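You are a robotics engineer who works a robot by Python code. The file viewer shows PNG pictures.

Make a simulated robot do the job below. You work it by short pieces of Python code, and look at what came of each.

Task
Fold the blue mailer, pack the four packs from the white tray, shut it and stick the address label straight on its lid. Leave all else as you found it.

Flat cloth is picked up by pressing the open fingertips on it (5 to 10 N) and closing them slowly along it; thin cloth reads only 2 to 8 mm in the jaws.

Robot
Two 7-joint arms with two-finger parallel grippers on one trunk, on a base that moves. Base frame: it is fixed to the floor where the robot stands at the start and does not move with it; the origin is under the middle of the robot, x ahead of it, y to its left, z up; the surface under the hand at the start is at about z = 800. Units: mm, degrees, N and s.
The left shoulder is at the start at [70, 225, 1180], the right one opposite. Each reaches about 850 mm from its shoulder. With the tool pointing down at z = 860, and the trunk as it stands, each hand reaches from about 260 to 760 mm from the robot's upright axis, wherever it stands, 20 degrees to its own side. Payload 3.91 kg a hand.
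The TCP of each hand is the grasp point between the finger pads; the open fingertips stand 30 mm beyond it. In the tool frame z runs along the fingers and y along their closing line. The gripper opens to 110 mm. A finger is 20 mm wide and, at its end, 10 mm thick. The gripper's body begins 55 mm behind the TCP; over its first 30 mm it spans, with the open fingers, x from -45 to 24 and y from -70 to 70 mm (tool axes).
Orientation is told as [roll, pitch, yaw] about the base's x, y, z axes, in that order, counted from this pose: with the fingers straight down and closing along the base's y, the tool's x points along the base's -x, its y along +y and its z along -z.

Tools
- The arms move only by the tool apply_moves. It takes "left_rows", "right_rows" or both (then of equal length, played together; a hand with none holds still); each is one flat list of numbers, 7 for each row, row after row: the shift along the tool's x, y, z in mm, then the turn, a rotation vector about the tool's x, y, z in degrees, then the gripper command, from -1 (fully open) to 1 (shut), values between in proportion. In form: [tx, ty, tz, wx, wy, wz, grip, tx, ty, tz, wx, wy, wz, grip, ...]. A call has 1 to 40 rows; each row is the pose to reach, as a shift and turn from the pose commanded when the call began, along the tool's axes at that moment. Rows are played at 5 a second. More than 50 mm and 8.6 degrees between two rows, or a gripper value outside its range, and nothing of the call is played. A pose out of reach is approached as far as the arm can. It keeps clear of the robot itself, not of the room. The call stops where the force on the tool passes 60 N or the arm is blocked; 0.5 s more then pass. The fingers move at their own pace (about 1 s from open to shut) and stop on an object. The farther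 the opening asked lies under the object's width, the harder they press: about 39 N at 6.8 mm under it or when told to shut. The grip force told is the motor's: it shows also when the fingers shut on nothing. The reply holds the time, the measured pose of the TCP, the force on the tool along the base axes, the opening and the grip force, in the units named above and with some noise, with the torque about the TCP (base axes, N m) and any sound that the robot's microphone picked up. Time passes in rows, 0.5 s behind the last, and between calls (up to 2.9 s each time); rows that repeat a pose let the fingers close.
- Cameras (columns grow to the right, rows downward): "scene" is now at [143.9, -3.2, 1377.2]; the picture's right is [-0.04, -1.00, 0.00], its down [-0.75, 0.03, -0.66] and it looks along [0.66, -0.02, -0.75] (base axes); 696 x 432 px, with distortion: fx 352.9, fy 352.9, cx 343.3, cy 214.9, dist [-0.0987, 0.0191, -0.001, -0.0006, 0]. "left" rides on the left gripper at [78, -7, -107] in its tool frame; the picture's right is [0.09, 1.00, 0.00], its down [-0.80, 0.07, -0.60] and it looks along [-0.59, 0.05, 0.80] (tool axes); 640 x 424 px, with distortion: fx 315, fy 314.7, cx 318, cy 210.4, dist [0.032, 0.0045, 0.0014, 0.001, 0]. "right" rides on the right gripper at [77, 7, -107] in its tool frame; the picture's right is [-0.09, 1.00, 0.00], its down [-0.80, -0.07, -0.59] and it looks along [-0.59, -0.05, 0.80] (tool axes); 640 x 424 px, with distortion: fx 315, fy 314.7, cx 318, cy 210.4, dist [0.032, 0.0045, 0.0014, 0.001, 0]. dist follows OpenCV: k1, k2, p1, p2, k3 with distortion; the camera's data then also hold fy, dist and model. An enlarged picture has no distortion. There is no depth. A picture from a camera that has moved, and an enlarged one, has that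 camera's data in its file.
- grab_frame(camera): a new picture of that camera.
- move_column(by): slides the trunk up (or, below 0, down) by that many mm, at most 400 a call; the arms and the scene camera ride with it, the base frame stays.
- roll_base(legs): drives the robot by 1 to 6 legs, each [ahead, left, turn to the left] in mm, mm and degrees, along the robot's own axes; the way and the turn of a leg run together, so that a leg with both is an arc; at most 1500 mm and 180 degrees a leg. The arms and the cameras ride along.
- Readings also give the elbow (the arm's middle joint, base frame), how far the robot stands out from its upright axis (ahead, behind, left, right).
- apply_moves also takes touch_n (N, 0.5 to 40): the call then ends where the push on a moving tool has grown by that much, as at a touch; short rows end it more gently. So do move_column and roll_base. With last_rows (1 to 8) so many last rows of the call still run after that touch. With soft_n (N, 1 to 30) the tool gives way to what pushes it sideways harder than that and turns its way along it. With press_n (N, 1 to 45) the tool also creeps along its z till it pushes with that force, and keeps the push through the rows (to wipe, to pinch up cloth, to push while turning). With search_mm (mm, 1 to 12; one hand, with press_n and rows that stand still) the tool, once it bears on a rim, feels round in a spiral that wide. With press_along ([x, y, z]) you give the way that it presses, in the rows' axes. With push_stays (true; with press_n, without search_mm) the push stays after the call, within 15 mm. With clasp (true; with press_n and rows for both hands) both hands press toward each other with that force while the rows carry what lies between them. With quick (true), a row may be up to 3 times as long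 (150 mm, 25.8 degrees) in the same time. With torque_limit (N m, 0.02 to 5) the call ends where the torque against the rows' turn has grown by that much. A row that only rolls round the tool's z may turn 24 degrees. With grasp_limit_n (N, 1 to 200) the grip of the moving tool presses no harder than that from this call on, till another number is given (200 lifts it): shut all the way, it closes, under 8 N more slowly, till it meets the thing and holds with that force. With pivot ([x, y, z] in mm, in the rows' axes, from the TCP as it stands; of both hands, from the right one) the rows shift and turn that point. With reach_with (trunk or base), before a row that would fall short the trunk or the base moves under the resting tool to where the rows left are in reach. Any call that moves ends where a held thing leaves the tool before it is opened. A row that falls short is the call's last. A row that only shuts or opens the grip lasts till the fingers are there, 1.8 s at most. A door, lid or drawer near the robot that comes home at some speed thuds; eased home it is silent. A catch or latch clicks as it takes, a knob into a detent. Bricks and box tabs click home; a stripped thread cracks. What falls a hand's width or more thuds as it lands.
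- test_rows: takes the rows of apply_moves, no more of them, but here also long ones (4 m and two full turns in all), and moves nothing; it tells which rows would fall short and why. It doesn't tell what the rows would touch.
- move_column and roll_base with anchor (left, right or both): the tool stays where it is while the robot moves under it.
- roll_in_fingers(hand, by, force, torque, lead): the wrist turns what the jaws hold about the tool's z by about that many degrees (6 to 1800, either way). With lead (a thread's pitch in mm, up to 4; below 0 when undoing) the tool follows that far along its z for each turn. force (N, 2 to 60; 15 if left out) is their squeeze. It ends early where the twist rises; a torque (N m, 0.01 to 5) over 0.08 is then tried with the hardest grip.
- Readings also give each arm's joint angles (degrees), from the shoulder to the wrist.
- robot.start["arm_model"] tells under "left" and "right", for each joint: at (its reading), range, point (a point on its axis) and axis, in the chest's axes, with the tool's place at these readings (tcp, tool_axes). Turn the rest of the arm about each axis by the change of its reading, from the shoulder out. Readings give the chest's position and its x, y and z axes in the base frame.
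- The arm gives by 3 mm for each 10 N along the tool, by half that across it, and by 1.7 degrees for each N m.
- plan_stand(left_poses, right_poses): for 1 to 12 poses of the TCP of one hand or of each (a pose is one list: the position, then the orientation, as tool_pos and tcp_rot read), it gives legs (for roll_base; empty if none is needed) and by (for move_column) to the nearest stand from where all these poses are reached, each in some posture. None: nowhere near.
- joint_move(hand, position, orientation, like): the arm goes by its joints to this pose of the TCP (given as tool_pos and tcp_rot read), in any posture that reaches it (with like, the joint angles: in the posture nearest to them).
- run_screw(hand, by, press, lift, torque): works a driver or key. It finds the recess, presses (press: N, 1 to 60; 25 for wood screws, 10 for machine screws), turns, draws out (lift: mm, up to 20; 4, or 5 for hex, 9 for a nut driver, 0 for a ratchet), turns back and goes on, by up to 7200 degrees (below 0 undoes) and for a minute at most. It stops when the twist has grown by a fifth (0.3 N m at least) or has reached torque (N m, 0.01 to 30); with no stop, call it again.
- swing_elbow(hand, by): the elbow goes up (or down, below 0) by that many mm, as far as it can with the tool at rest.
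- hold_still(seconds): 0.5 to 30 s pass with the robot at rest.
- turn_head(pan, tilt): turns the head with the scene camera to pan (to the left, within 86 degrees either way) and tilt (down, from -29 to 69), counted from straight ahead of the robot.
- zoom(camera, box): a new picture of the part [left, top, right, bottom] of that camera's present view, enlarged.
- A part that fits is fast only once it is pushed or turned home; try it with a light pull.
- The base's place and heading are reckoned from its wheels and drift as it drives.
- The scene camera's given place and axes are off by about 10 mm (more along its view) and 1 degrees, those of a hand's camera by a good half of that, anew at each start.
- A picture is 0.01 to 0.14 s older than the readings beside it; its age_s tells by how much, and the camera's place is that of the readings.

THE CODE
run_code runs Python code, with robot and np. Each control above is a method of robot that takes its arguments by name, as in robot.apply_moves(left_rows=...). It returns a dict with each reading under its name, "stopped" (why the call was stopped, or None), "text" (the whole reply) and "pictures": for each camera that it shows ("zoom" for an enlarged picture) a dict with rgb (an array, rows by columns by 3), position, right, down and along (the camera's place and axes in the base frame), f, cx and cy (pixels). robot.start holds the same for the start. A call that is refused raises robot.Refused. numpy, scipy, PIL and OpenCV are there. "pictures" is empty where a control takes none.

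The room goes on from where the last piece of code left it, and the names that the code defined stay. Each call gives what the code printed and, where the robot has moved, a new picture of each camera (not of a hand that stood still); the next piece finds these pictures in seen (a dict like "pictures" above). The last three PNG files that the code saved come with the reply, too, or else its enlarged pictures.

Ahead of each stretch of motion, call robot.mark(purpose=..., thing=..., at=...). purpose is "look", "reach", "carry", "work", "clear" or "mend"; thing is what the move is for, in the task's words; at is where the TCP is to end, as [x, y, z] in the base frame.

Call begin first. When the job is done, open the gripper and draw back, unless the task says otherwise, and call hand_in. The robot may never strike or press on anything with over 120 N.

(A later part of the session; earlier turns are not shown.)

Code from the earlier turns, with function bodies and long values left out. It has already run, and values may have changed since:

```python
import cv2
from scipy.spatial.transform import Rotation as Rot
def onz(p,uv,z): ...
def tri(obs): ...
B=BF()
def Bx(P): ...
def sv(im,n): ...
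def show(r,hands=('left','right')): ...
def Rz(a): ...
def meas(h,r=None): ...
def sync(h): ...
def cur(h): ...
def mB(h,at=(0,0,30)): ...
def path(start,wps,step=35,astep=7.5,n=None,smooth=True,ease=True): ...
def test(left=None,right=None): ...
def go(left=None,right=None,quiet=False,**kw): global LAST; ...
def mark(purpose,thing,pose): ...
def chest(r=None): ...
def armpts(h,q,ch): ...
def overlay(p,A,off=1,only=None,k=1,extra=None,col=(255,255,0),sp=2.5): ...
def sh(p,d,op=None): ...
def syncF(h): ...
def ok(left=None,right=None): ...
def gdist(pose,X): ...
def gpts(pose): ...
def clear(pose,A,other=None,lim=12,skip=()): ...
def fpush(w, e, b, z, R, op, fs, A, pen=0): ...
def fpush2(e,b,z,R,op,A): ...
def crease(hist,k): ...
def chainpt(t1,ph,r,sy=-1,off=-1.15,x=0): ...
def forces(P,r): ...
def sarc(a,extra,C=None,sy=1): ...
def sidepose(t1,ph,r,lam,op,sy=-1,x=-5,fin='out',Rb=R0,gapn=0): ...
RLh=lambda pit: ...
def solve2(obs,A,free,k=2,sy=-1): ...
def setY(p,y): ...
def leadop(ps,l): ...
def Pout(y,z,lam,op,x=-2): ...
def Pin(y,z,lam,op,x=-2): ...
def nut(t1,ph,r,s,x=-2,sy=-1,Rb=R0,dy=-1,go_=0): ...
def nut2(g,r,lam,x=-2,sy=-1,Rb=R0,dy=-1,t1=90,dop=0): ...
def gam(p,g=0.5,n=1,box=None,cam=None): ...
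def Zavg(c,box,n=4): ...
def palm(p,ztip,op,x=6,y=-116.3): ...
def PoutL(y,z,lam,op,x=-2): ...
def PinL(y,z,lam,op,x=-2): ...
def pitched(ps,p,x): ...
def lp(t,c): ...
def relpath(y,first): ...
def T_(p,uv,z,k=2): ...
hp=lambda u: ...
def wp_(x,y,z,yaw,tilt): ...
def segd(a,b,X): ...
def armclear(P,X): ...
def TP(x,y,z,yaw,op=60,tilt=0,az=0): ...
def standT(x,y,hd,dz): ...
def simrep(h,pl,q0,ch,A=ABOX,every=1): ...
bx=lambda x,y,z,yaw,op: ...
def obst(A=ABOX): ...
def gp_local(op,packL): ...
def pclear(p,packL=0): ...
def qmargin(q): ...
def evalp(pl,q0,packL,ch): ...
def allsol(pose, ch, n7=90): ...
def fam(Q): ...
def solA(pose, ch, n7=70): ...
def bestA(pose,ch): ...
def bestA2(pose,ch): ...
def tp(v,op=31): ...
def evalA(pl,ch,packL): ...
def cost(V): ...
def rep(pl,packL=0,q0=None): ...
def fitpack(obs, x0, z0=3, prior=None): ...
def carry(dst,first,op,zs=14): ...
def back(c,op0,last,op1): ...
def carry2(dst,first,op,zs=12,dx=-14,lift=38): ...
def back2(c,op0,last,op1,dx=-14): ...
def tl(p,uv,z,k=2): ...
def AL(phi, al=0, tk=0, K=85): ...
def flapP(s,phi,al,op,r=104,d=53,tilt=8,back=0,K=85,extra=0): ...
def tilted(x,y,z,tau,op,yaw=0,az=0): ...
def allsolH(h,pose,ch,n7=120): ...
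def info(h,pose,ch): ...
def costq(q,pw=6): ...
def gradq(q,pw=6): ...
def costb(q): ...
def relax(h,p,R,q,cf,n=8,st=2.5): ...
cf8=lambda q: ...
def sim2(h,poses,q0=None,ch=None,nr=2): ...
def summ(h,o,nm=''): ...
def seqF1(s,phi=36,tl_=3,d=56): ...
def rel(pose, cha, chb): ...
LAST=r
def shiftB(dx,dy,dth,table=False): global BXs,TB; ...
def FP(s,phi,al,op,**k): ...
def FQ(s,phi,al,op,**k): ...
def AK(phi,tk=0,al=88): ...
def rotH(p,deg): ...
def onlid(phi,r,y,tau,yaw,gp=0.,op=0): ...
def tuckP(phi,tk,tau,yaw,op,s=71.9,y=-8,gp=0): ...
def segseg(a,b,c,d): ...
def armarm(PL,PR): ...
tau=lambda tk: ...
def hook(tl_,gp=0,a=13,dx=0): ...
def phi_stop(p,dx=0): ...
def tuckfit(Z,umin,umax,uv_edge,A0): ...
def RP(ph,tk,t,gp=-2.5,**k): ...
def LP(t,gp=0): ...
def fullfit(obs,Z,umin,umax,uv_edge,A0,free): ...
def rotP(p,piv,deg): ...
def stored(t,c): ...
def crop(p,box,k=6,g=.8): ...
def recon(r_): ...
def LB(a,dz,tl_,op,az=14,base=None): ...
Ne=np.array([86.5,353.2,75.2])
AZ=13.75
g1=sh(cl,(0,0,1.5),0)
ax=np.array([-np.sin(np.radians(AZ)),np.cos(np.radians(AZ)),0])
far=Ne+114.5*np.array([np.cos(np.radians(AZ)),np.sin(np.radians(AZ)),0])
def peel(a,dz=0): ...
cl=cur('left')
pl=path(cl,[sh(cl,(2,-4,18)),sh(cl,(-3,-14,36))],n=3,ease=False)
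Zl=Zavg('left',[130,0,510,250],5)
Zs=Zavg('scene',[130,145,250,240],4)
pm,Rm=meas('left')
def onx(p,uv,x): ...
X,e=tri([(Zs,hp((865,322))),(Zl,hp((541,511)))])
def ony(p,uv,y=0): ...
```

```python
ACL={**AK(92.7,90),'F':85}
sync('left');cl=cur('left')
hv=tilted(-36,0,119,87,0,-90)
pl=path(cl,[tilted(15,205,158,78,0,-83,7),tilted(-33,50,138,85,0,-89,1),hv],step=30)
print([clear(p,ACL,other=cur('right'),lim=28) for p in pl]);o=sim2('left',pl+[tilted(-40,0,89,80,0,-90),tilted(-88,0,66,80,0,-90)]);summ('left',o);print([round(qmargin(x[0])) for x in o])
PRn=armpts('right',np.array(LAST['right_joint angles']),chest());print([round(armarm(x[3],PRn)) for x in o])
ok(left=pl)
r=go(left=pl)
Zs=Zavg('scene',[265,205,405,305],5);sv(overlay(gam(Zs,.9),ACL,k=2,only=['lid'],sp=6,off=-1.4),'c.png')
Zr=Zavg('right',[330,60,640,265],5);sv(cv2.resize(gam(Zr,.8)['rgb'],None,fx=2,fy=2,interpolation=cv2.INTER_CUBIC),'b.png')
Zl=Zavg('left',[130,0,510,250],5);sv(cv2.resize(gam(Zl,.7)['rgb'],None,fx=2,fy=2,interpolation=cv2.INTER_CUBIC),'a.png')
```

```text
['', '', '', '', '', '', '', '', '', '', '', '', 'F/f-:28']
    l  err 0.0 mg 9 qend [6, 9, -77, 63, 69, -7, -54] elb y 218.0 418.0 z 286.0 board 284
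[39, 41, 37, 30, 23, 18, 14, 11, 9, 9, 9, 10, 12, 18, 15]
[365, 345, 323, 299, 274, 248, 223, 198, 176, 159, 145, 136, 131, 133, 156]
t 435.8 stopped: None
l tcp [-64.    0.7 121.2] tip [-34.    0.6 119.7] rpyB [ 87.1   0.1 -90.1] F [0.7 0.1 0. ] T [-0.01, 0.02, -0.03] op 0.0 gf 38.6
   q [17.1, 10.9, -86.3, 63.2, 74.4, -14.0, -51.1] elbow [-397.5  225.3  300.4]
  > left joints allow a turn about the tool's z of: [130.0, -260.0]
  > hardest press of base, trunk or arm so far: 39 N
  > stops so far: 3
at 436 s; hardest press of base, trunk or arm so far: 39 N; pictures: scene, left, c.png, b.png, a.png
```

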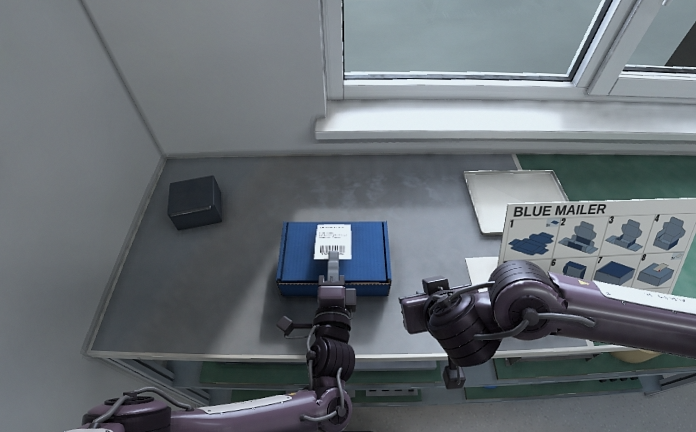

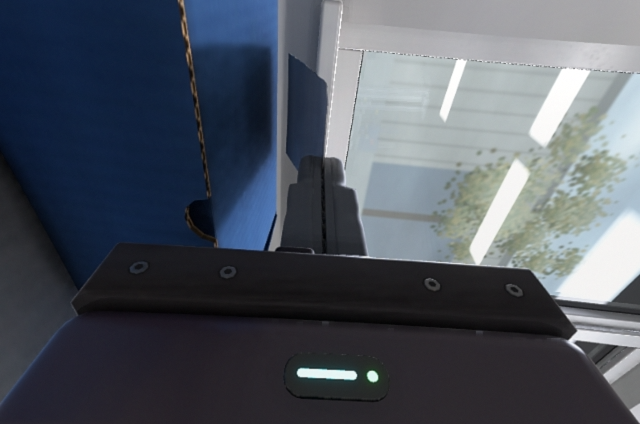

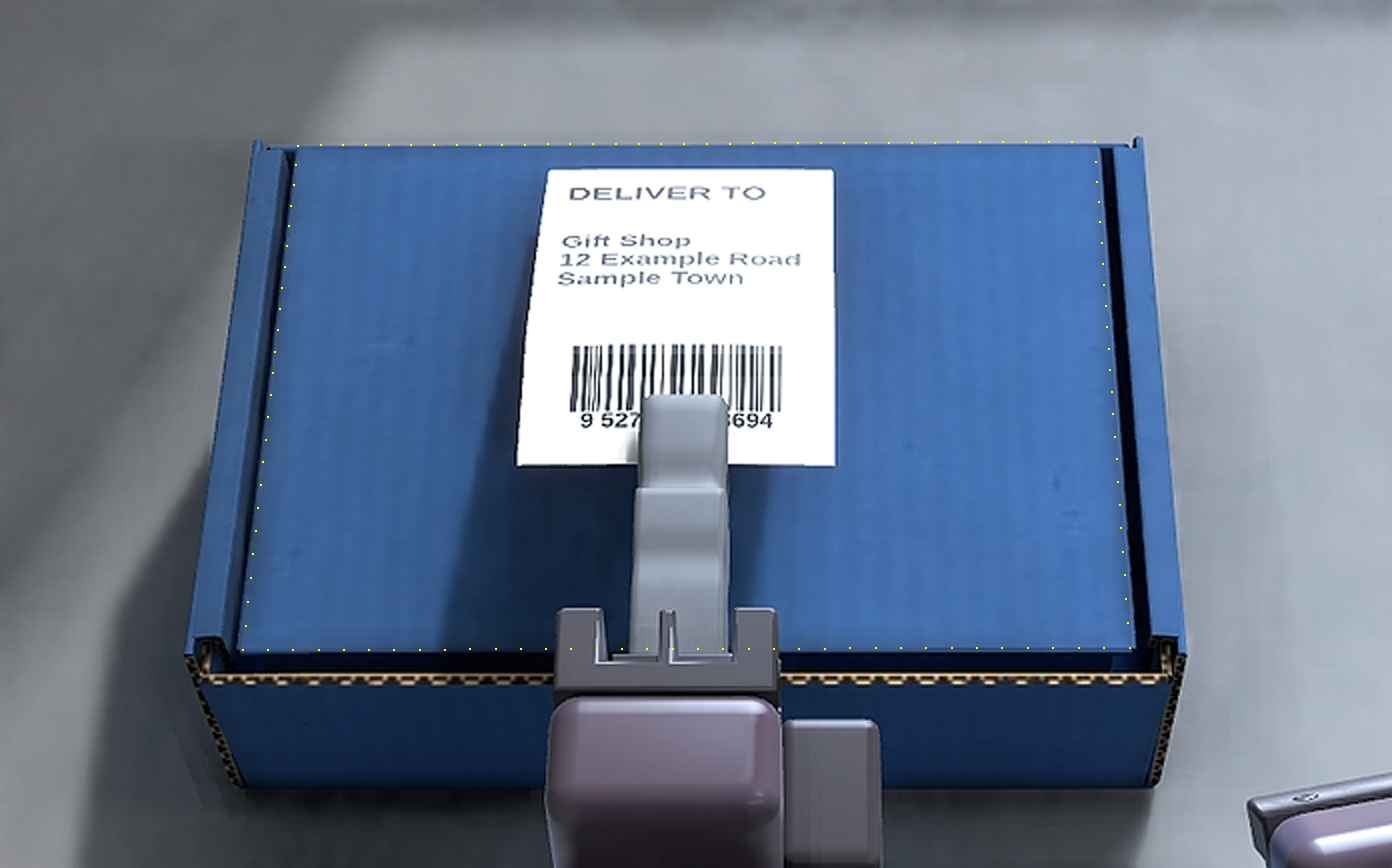

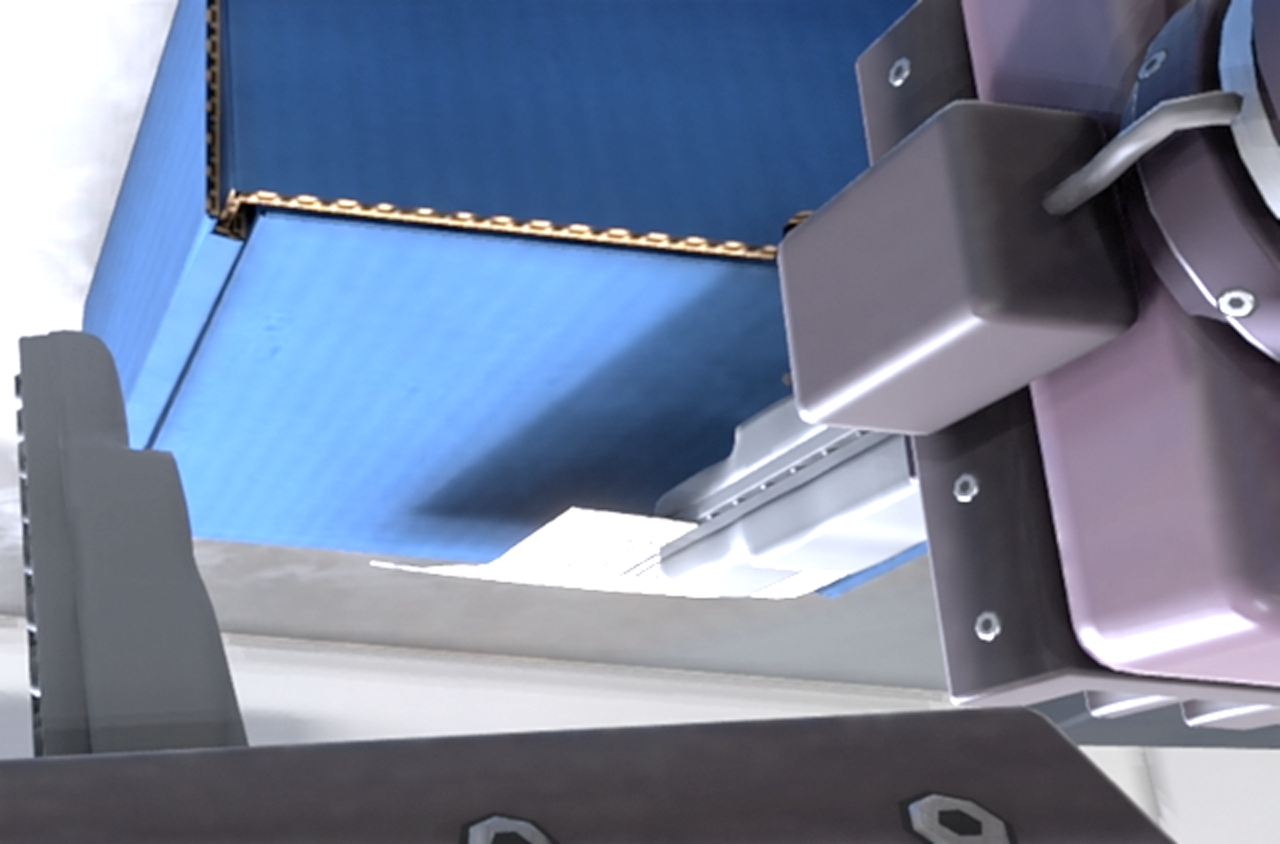

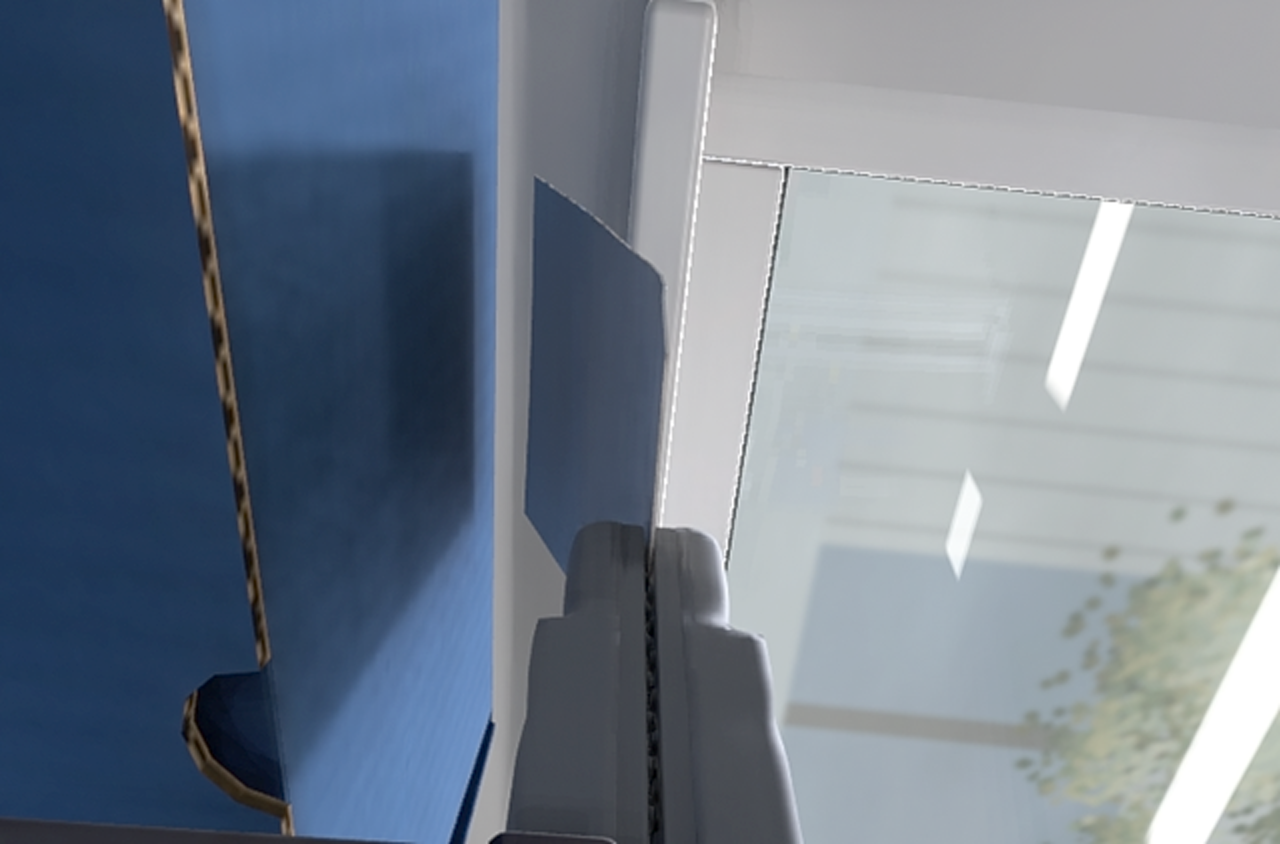

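```python
def atz(Z,uv,z): return Bx(onz(Z,hp(uv),B.c[2]+z)[0])
LID=np.array([atz(Zs,(295,146),79.7),atz(Zs,(1101,145),79.7),atz(Zs,(1135,651),72.8),atz(Zs,(238,652),72.8)]);print(LID,LID.mean(0))
def edgeang(a,b): d=a-b;return np.degrees(np.arctan2(-d[0],d[1]))
print('lid back/front edge heading',edgeang(LID[0],LID[1]),edgeang(LID[3],LID[2]),'sides',[np.degrees(np.arctan2(*(a-b)[1::-1])) for a,b in((LID[0],LID[3]),(LID[1],LID[2]))])
from scipy.optimize import brentq
for nm,a,b in(('near',(516,465),(836,466)),('far',(548,168),(834,170))):
    z=brentq(lambda z:np.linalg.norm(atz(Zs,a,z)-atz(Zs,b,z))-76.6,0,200);print(nm,'by width z',round(z,1))
    for z in((120.5,) if nm=='near' else(88,92)):
        P,Q_=atz(Zs,a,z),atz(Zs,b,z);print('   ',z,(P+Q_)/2,'w',np.linalg.norm(P-Q_).round(1),'heading',edgeang(P,Q_).round(2))
for nm,obs in(('fr',[(Zs,hp((834,170))),(Zl,hp((525,514))),(Zr,hp((370,563)))]),('fl',[(Zs,hp((548,168))),(Zl,hp((535,177)))]),('nr',[(Zs,hp((836,466))),(Zr,hp((573,508)))])):
    X,e=tri(obs);print(nm,Bx(X),np.round(e,1))
```

```text
[[  75.4  109.6   79.7]
 [  74.5 -111.1   79.7]
 [ -74.  -110.7   72.8]
 [ -73.6  110.    72.8]] [ 0.6 -0.5 76.2]
lid back/front edge heading -0.24468937295011958 -0.09330546099109302 sides [np.float64(-0.14691509356972882), np.float64(-0.16990335607644524)]
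near by width z 118.2
    120.5 [-48.9   0.9 120.5] w 76.3 heading -0.43
far by width z 91.0
    88 [61.1  0.5 88. ] w 76.9 heading -0.82
    92 [58.3  0.3 92. ] w 76.5 heading -0.82
fr [ 59.9 -37.3  88.9] [0.7 0.8 0.7]
fl [60.4 38.7 89.8] [0.1 0.1]
nr [-48.1 -37.  117.8] [0.5 0.5]
at 436 s; hardest press of base, trunk or arm so far: 39 N; pictures: none, as the robot has not moved
```

```python
sync('left');sync('right');cl=cur('left');cr=cur('right');t0=cl[0]+30*cl[1][:,2];print(t0)
def LL(x,z,tl_,op=0): return tilted(x+t0[0]+34,t0[1]-1.2,z+t0[2]-119.7,tl_,op,-89.8,.3)
lay=[LL(-35,117,87),LL(-35.8,113,87),LL(-36.2,109.5,86.5),LL(-37.6,106,85.5),LL(-38.8,102.5,84),LL(-39.8,99,82.5),LL(-40.5,96,81.3),LL(-40.9,94,80.5),LL(-41.1,92.5,80)]
lidz=lambda x:79.8-(76-x)*.047
for tr in(10,18):
    side=tilted(25,-125,150,tr+4,40,4);pr_=path(cr,[side],n=len(lay))
    nx=path(side,[tilted(44,-15,110,tr,40),tilted(46,0,82,tr,40)])
    wp=[tilted(x,0,lidz(x),tr,40) for x in np.linspace(46,-48,6)]
    oR=sim2('right',pr_+nx+wp);summ('right',oR);print([round(qmargin(x[0])) for x in oR])
    oL=sim2('left',lay+[tilted(-88,0,68,80,0,-90)]);print('gap',[round(gdist(lay[-1],gpts(p))[0]) for p in pr_+nx],[round(gdist(tilted(-88,0,68,80,0,-90),gpts(p))[0]) for p in wp],'arms',min(round(armarm(oL[-2][3],x[3])) for x in oR))
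    test(right=pr_+nx+wp)
print([clear(p,ACL,lim=12) for p in lay])
```

```text
[-34.    0.6 119.7]
    r  err 0.2 mg 7 qend [45, 1, -59, 57, -67, -58, 117] elb y -477.0 -159.0 z 377.0 board 152
[22, 25, 17, 12, 9, 8, 8, 9, 9, 10, 13, 15, 14, 7, 7, 13, 17, 20, 19, 17]
gap [91, 92, 86, 84, 83, 86, 94, 106, 109, 91, 76, 69, 58, 44] [96, 79, 63, 49, 40, 28] arms 67
test: every row is in reach
    r  err 0.1 mg 17 qend [31, 4, -52, 71, -43, -71, 92] elb y -479.0 -224.0 z 332.0 board 130
[22, 26, 25, 21, 18, 17, 17, 18, 20, 24, 28, 24, 21, 19, 19, 21, 23, 25, 26, 27]
gap [91, 90, 85, 81, 80, 80, 86, 96, 106, 83, 60, 47, 36, 26] [76, 59, 41, 27, 20, 16] arms 47
test: every row is in reach
['', '', '', '', '', 'F/f-:11', 'F/f-:9', 'F/f-:7 lid/f-:10', 'F/f-:6 lid/f-:9 tuck/f-:11']
at 436 s; hardest press of base, trunk or arm so far: 39 N; pictures: scene
```

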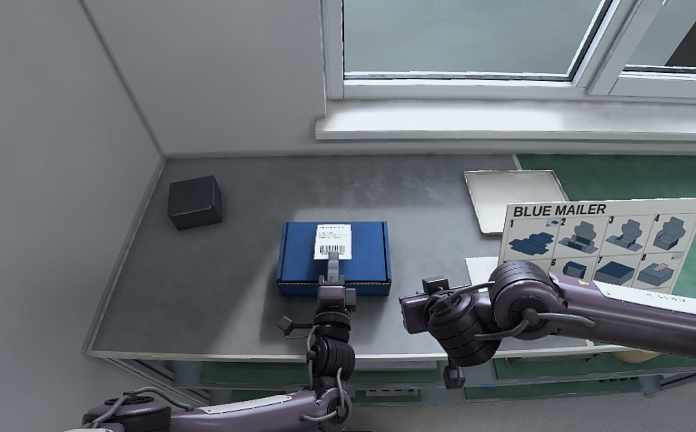

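```python
side=tilted(25,-125,150,14,40,4);pr_=path(cr,[side],n=len(lay));ok(left=lay,right=pr_)
mark('carry','address label',lay[-1])
r=go(left=lay,right=pr_)
Zs=Zavg('scene',[265,205,405,305],5);sv(overlay(gam(Zs,.9),ACL,k=2,only=['lid'],sp=6,off=-1.4,extra=[np.array([[x+.6,y-.5,lidz(x)] for x,y in((-57.25,-38.2),(57.25,-38.2),(57.25,38.2),(-57.25,38.2))])]),'c.png')
Zl=Zavg('left',[130,0,510,250],5);sv(cv2.resize(gam(Zl,.7)['rgb'],None,fx=2,fy=2,interpolation=cv2.INTER_CUBIC),'a.png')
```

```text
t 438.2 stopped: None
l tcp [-71.8  -1.7  96.7] tip [-42.3  -1.5  91.5] rpyB [ 80.1   0.1 -89.6] F [0.2 0.6 0.3] T [0.03, -0.02, 0.02] op 0.0 gf 38.7
   q [14.7, 11.0, -83.2, 64.8, 69.6, -17.1, -52.1] elbow [-412.7  227.2  295.1]
r tcp [  18.6 -123.2  178.9] tip [  25.9 -123.3  149.8] rpyB [ -1.2 -14.1   4.3] F [-0.1 -0.4  0.4] T [0.02, -0.01, 0.0] op 40.4 gf 0.0
   q [55.3, 18.5, -60.6, 68.3, -77.0, -45.2, 117.6] elbow [-244.8 -339.2  426.8]
  > left joints allow a turn about the tool's z of: [150.0, -230.0]
  > right joints allow a turn about the tool's z of: [200.0, -330.0]
  > hardest press of base, trunk or arm so far: 39 N
  > stops so far: 3
at 438 s; hardest press of base, trunk or arm so far: 39 N; pictures: scene, right, left, c.png, a.png
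```

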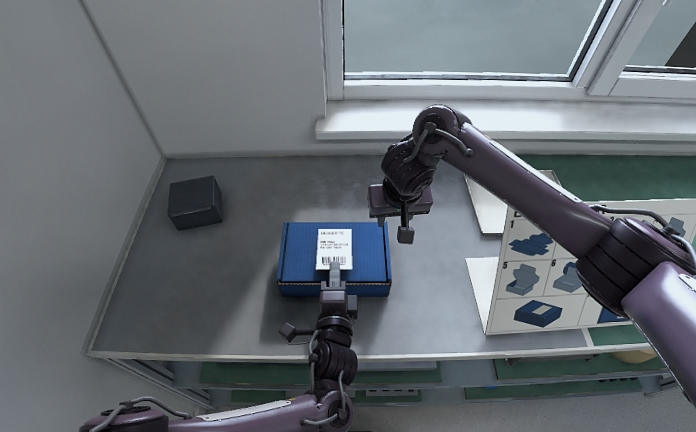

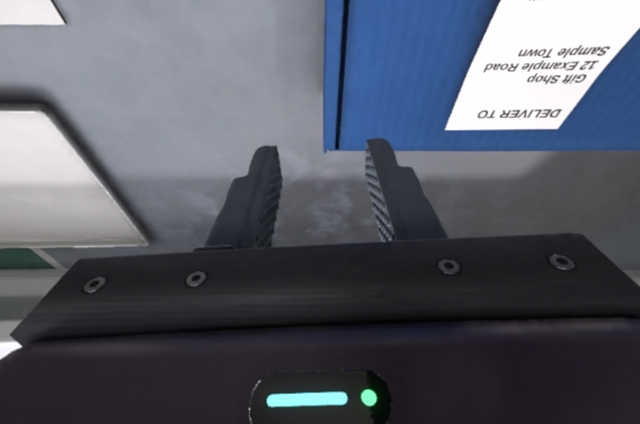

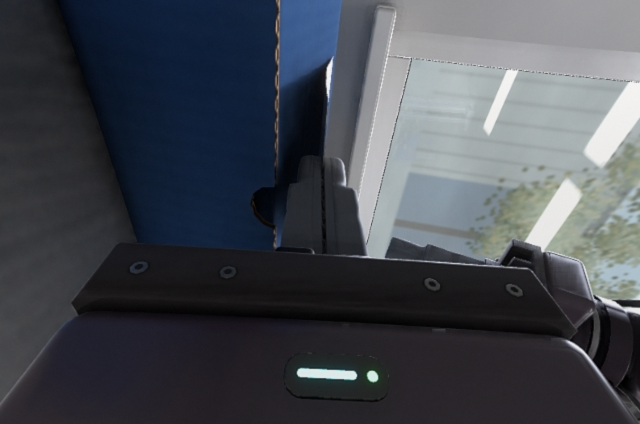

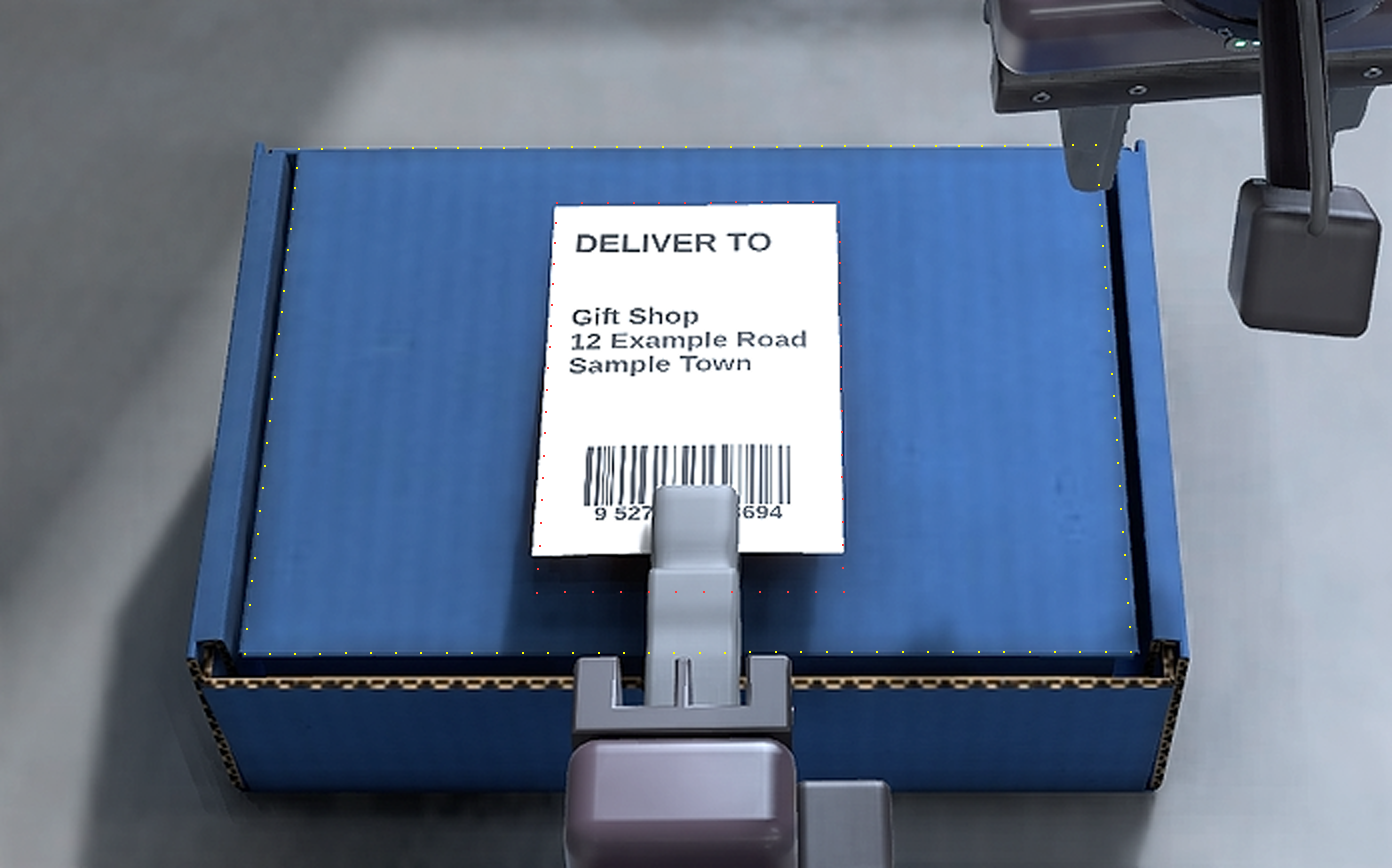

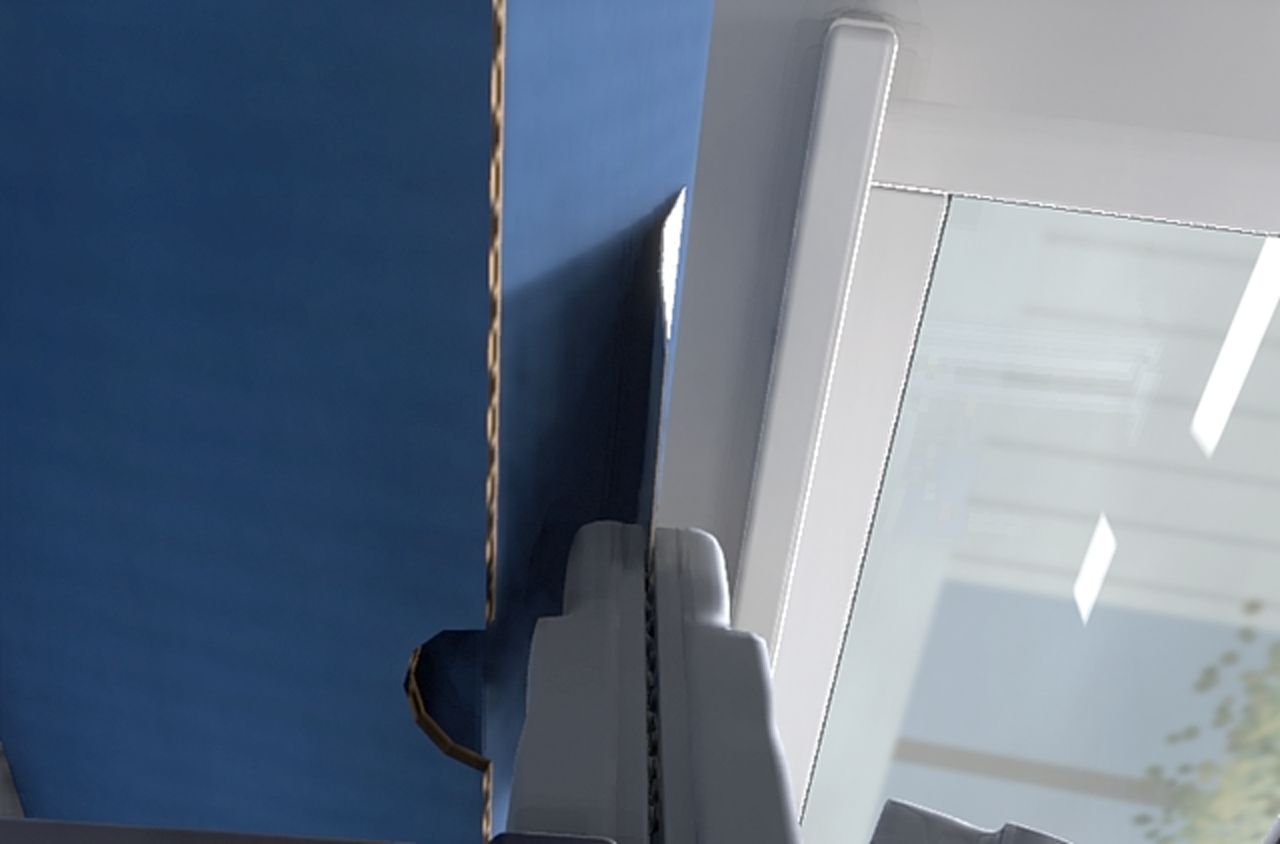

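```python
sync('right');cr=cur('right')
for tr,x0 in((8,60),(12,60),(15,60)):
    nx=path(cr,[tilted(x0-6,-25,115,tr,40),tilted(x0,-.5,87,tr,40)],step=28)
    wp=[tilted(x,-.5,lidz(x-10)+10*np.sin(np.radians(tr)),np.interp(x,[-44,x0],[6,tr]),40) for x in np.linspace(x0,-44,7)]
    oR=sim2('right',nx+wp);summ('right',oR);print([round(qmargin(x[0])) for x in oR],[round(gdist(cur('left'),gpts(p))[0]) for p in nx+wp[:1]],[round(gdist(tilted(-88,0,68,80,0,-90),gpts(p))[0]) for p in wp]);test(right=nx+wp)
```

```text
r  err 0.1 mg 6 qend [32, -6, -35, 57, -54, -77, 87] elb y -317.0 -160.0 z 341.0 board 171
[8, 10, 13, 16, 8, 6, 6, 10, 13, 15, 16, 17, 17] [97, 86, 81, 78, 71, 64, 61] [113, 99, 85, 71, 60, 50, 33]
test: every row is in reach
    r  err 0.1 mg 9 qend [36, -5, -39, 54, -61, -73, 97] elb y -320.0 -176.0 z 353.0 board 170
[9, 12, 15, 19, 15, 10, 10, 13, 16, 17, 18, 18, 18] [97, 86, 74, 67, 60, 54, 52] [104, 91, 78, 66, 57, 50, 33]
test: every row is in reach
    r  err 0.2 mg 10 qend [35, -5, -37, 56, -59, -75, 93] elb y -322.0 -197.0 z 349.0 board 170
[10, 13, 16, 21, 18, 14, 14, 16, 17, 18, 19, 18, 18] [97, 84, 68, 59, 52, 47, 45] [97, 85, 73, 62, 54, 49, 33]
test: every row is in reach
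at 438 s; hardest press of base, trunk or arm so far: 39 N; pictures: scene
```

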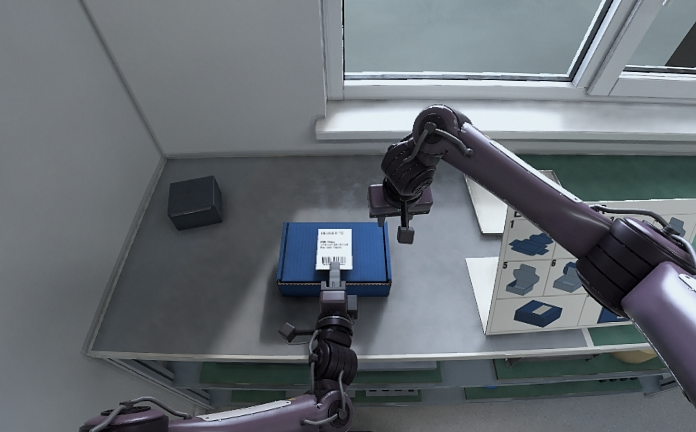

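```python
pp_=tilted(59,-.5,86,11,40)
nx=path(cr,[tilted(53,-25,115,11,40),pp_],step=28);ok(right=nx)
mark('work','address label',sh(pp_,(0,0,-6)))
r=go(right=nx,quiet=True);print(r['stopped'],mB('right'),r['right_force'])
dn=[float(x) for x in pp_[1].T@np.array([0,0,-1.])]
r=go(right=[pp_]*5,press_n=8,press_along=dn,push_stays=True);show(r,['left'])
Zr=Zavg('right',[130,0,510,250],4);sv(cv2.resize(gam(Zr,.9)['rgb'],None,fx=2,fy=2,interpolation=cv2.INTER_CUBIC),'b.png')
```

```text
None [59.9  1.1 86. ] [0.0, 0.5, -0.4]
t 441.8 stopped: None
r tcp [ 54.6   1.4 110.3] tip [60.3  1.4 80.8] rpyB [ -0.  -10.9  -0. ] F [-2.4 -1.3  8.6] T [-0.1, 0.06, -0.02] op 40.4 gf 0.2
   q [62.4, -16.5, -60.6, 11.9, -51.3, -40.4, 93.2] elbow [-231.6 -158.9  460.2]
  > right joints allow a turn about the tool's z of: [130.0, -50.0]
  > hardest press of base, trunk or arm so far: 39 N
  > stops so far: 3
t 441.8 stopped: None
l tcp [-71.6   0.   97.1] tip [-42.1   0.2  91.9] rpyB [ 80.1   0.1 -89.6] F [ 1.4 -0.1 -0.4] T [0.06, -0.02, 0.0] op 0.0 gf 38.5
   q [14.8, 11.2, -83.2, 65.0, 69.5, -17.2, -52.2] elbow [-409.2  226.   295.6]
  > right joints allow a turn about the tool's z of: [130.0, -50.0]
  > hardest press of base, trunk or arm so far: 39 N
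  > stops so far: 3
at 442 s; hardest press of base, trunk or arm so far: 39 N; pictures: scene, right, b.png
```

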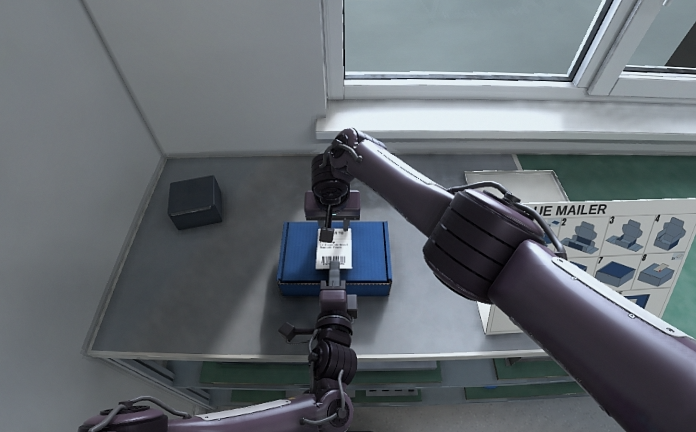

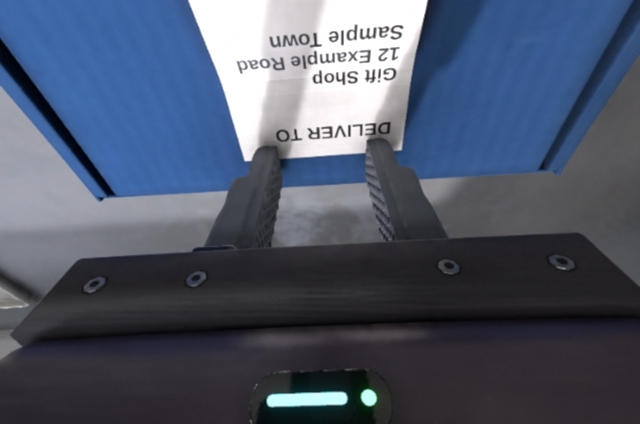

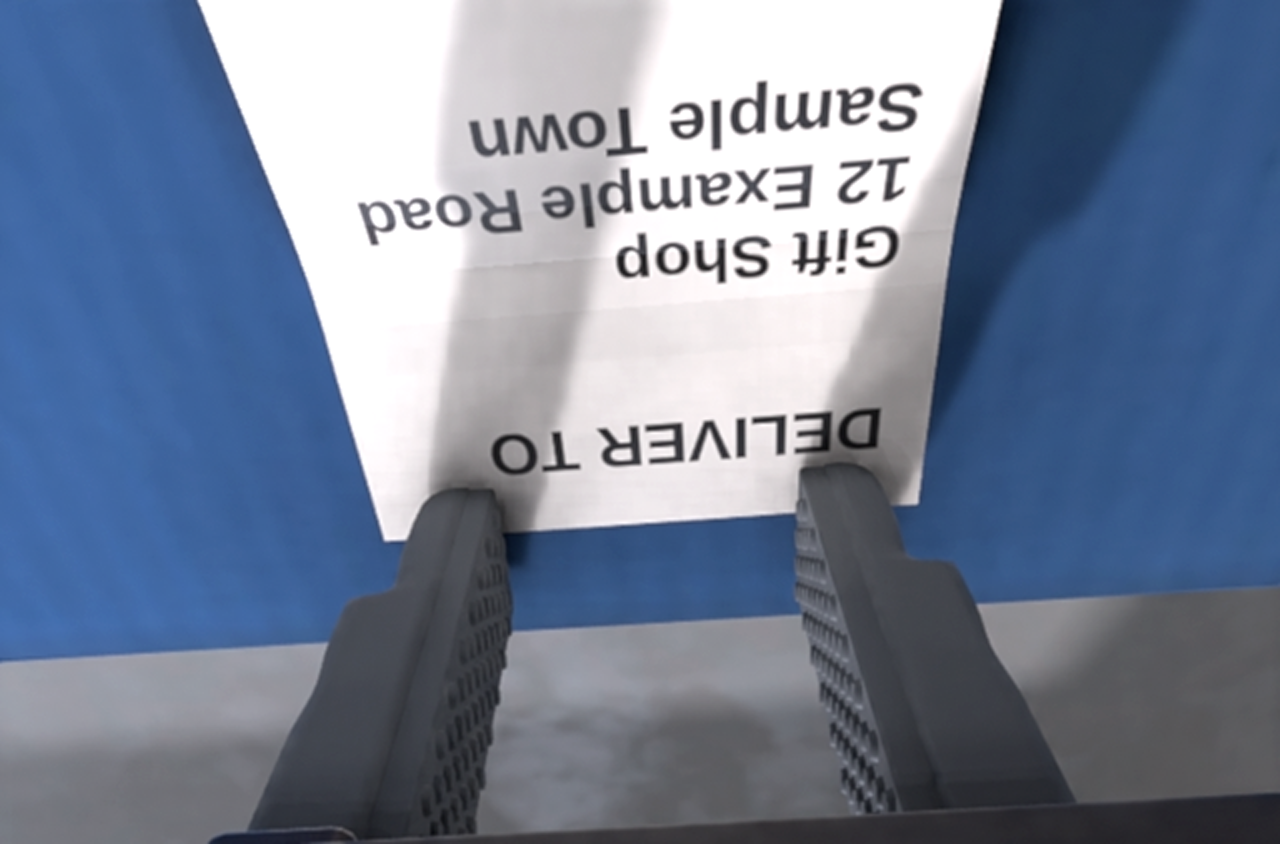

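```python
sync('left');cl=cur('left');tl0=cl[0]+30*cl[1][:,2]
stop_=tilted(-87.5,0,58,76,0,-90)
o1=sh(cl,(0,0,3.5),8)
pl=[o1]+path(o1,[sh(cl,(-22,0,6),8),sh(cl,(-56,0,5),6),tilted(-99,0,76,77,0,-90),stop_],step=17)
print([clear(p,ACL,lim=8) for p in pl]);summ('left',sim2('left',pl));ok(left=pl)
mark('clear','address label',stop_)
r=go(left=pl);show(r,['right'])
Zr=Zavg('right',[130,0,510,250],4);sv(cv2.resize(gam(Zr,.9)['rgb'],None,fx=2,fy=2,interpolation=cv2.INTER_CUBIC),'b.png')
Zs=Zavg('scene',[265,205,405,305],5);sv(overlay(gam(Zs,.9),ACL,k=2,only=['lid'],sp=6,off=-1.4,extra=[np.array([[x+.6,y-.5,lidz(x)] for x,y in((-57.25,-38.2),(57.25,-38.2),(57.25,38.2),(-57.25,38.2))])]),'c.png')
```

```text
['F/f-:5 lid/f-:8', 'F/f-:6', 'F/f-:6', '', '', '', 'F/f+:1']
    l  err 0.2 mg 15 qend [-2, 8, -63, 69, 59, -2, -64] elb y 212.0 234.0 z 283.0 board 284
t 444.3 stopped: None
l tcp [-115.9   -1.3   65.6] tip [-86.8  -1.4  58.2] rpyB [ 75.8  -0.3 -90.1] F [-0.4  0.5  0.8] T [0.02, 0.01, -0.01] op 0.0 gf 30.8
   q [7.4, 11.2, -79.3, 66.5, 68.0, -13.4, -54.4] elbow [-448.1  230.3  289.7]
  > left joints allow a turn about the tool's z of: [150.0, -210.0]
  > hardest press of base, trunk or arm so far: 39 N
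  > stops so far: 3
t 444.3 stopped: None
r tcp [ 54.4   1.6 110.3] tip [60.1  1.6 80.8] rpyB [  0.1 -10.9  -0. ] F [-0.2 -0.6  8.6] T [-0.03, 0.08, -0.03] op 40.4 gf 0.0
   q [62.4, -16.6, -60.5, 11.7, -51.1, -40.4, 93.0] elbow [-233.8 -158.7  460.1]
  > left joints allow a turn about the tool's z of: [150.0, -210.0]
  > hardest press of base, trunk or arm so far: 39 N
  > stops so far: 3
at 444 s; hardest press of base, trunk or arm so far: 39 N; pictures: scene, left, b.png, c.png
```

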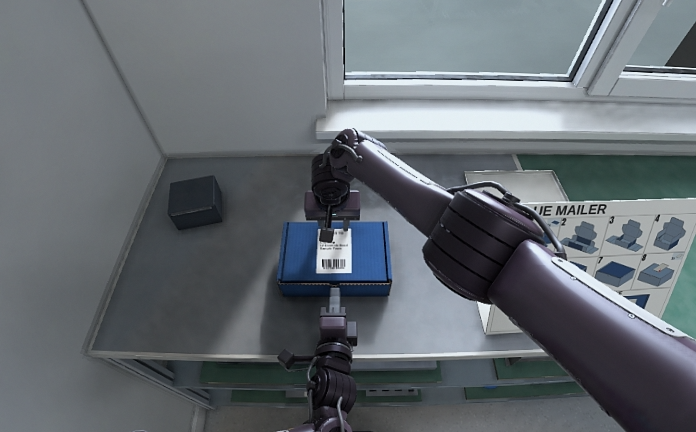

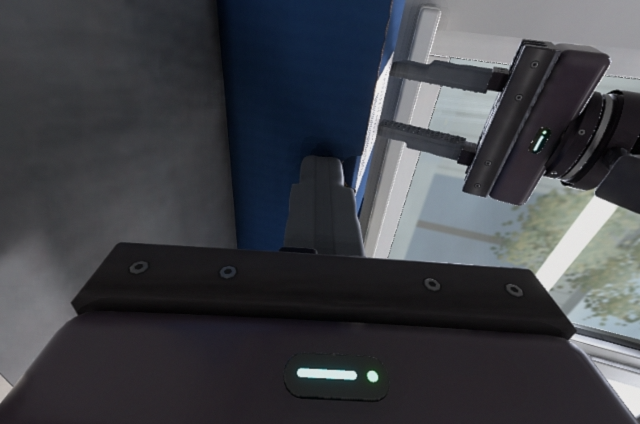

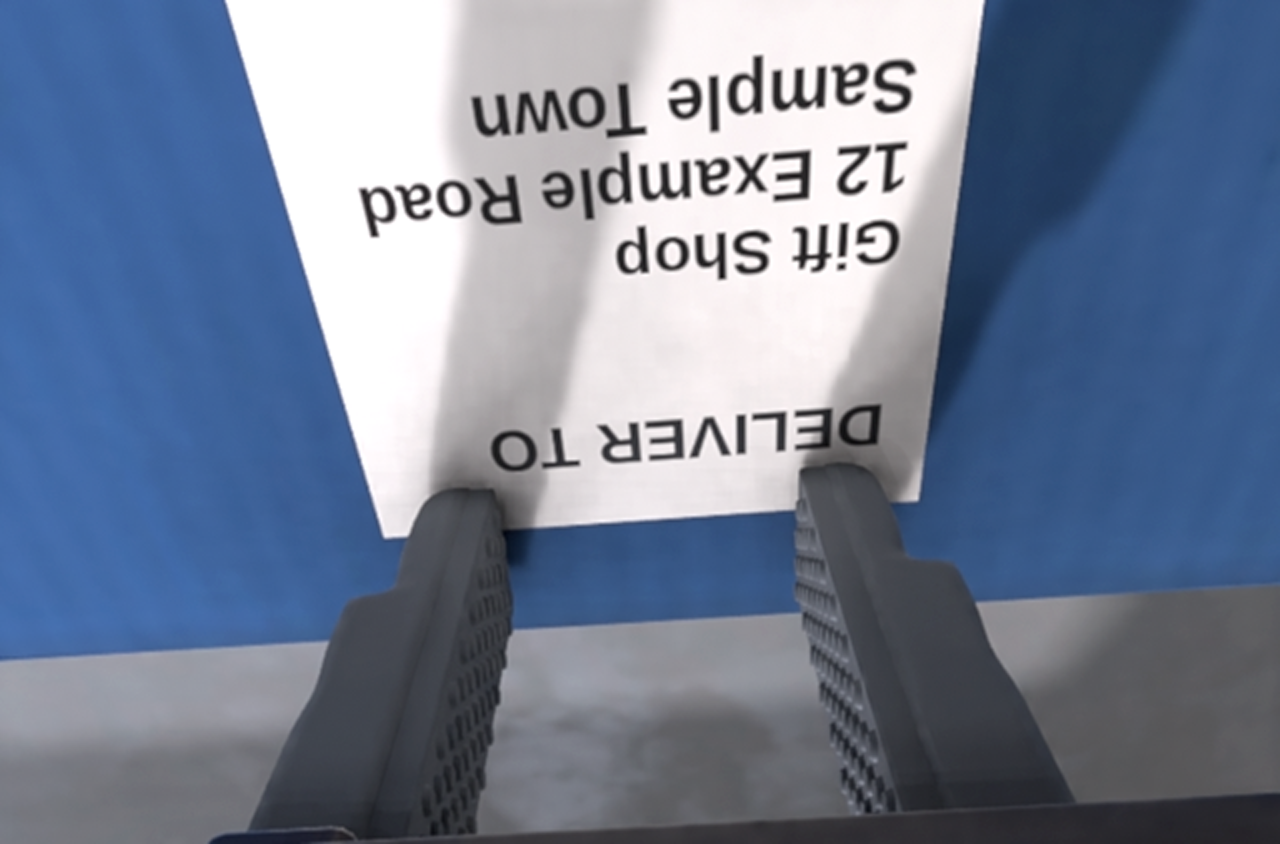

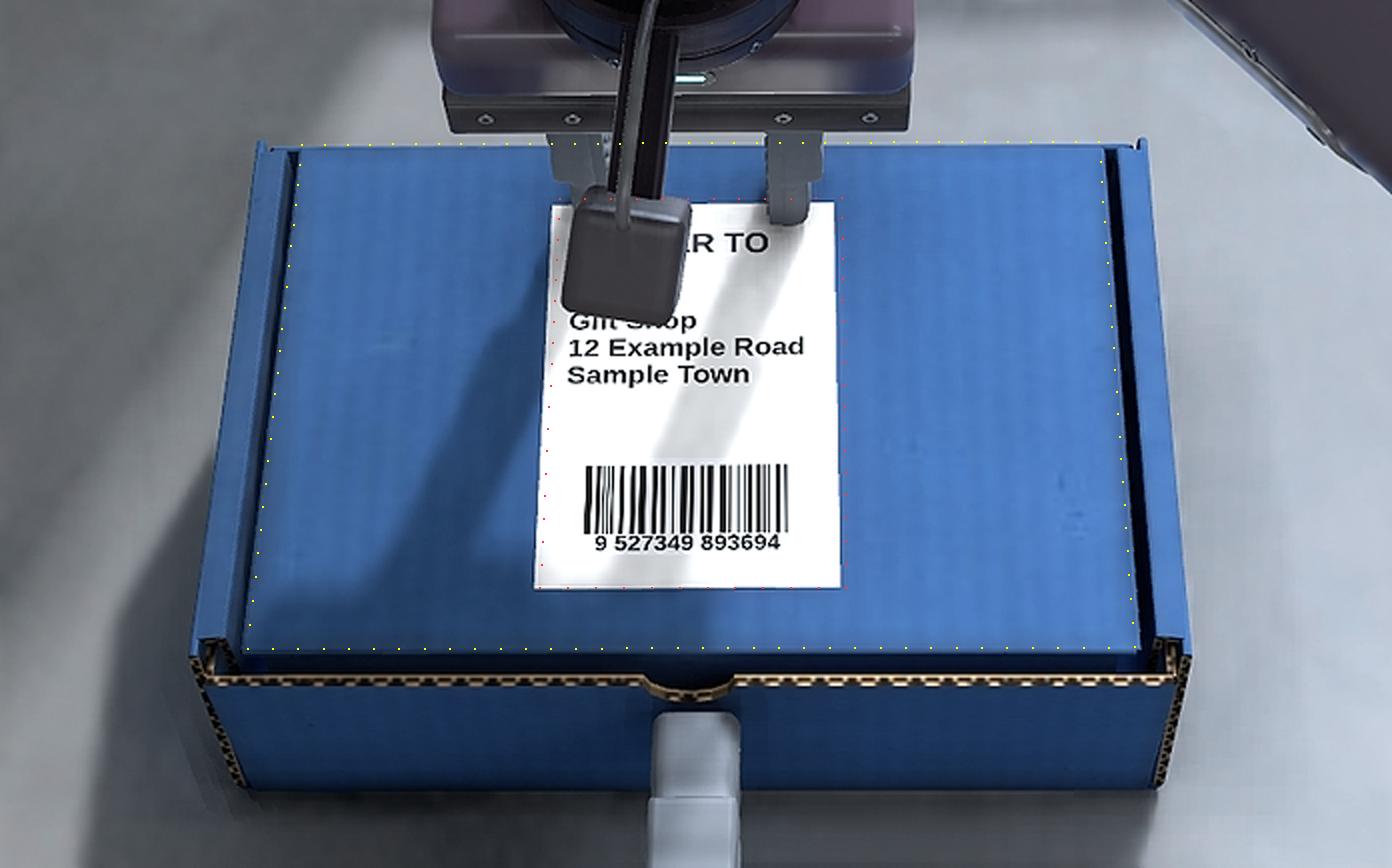

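```python
syncF('right');cr=cur('right');tr0=cr[0]+30*cr[1][:,2];print(tr0)
mark('work','address label',tilted(-42,1,76,6,40))
w1=[sh(cr,(-d,0,-.047*d)) for d in(4,9,14)]
r=go(right=w1,press_n=8,press_along=dn,push_stays=True);show(r,['left'])
Zs=Zavg('scene',[265,205,405,305],5);sv(overlay(gam(Zs,.9),ACL,k=2,only=['lid'],sp=6,off=-1.4),'c.png')
```

```text
[60.4  1.7 78.3]
t 445.3 stopped: None
r tcp [ 40.8   1.9 112. ] tip [46.7  1.9 82.6] rpyB [ -0.  -11.3  -0. ] F [ 2.9 -0.3  6.7] T [-0.05, -0.05, 0.02] op 40.4 gf 0.1
   q [59.6, -10.9, -65.0, 24.8, -56.3, -41.6, 102.8] elbow [-232.8 -187.3  446.5]
  > right joints allow a turn about the tool's z of: [130.0, -330.0]
  > hardest press of base, trunk or arm so far: 39 N
  > stops so far: 3
t 445.3 stopped: None
l tcp [-116.3   -1.3   65.7] tip [-87.2  -1.3  58.3] rpyB [ 75.8  -0.2 -90. ] F [-1.3 -0.8 -0.5] T [0.02, 0.02, 0.0] op 0.0 gf 30.1
   q [7.3, 11.4, -79.4, 66.7, 68.1, -13.4, -54.6] elbow [-448.3  228.7  289.5]
  > right joints allow a turn about the tool's z of: [130.0, -330.0]
  > hardest press of base, trunk or arm so far: 39 N
  > stops so far: 3
at 445 s; hardest press of base, trunk or arm so far: 39 N; pictures: scene, right, c.png
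```

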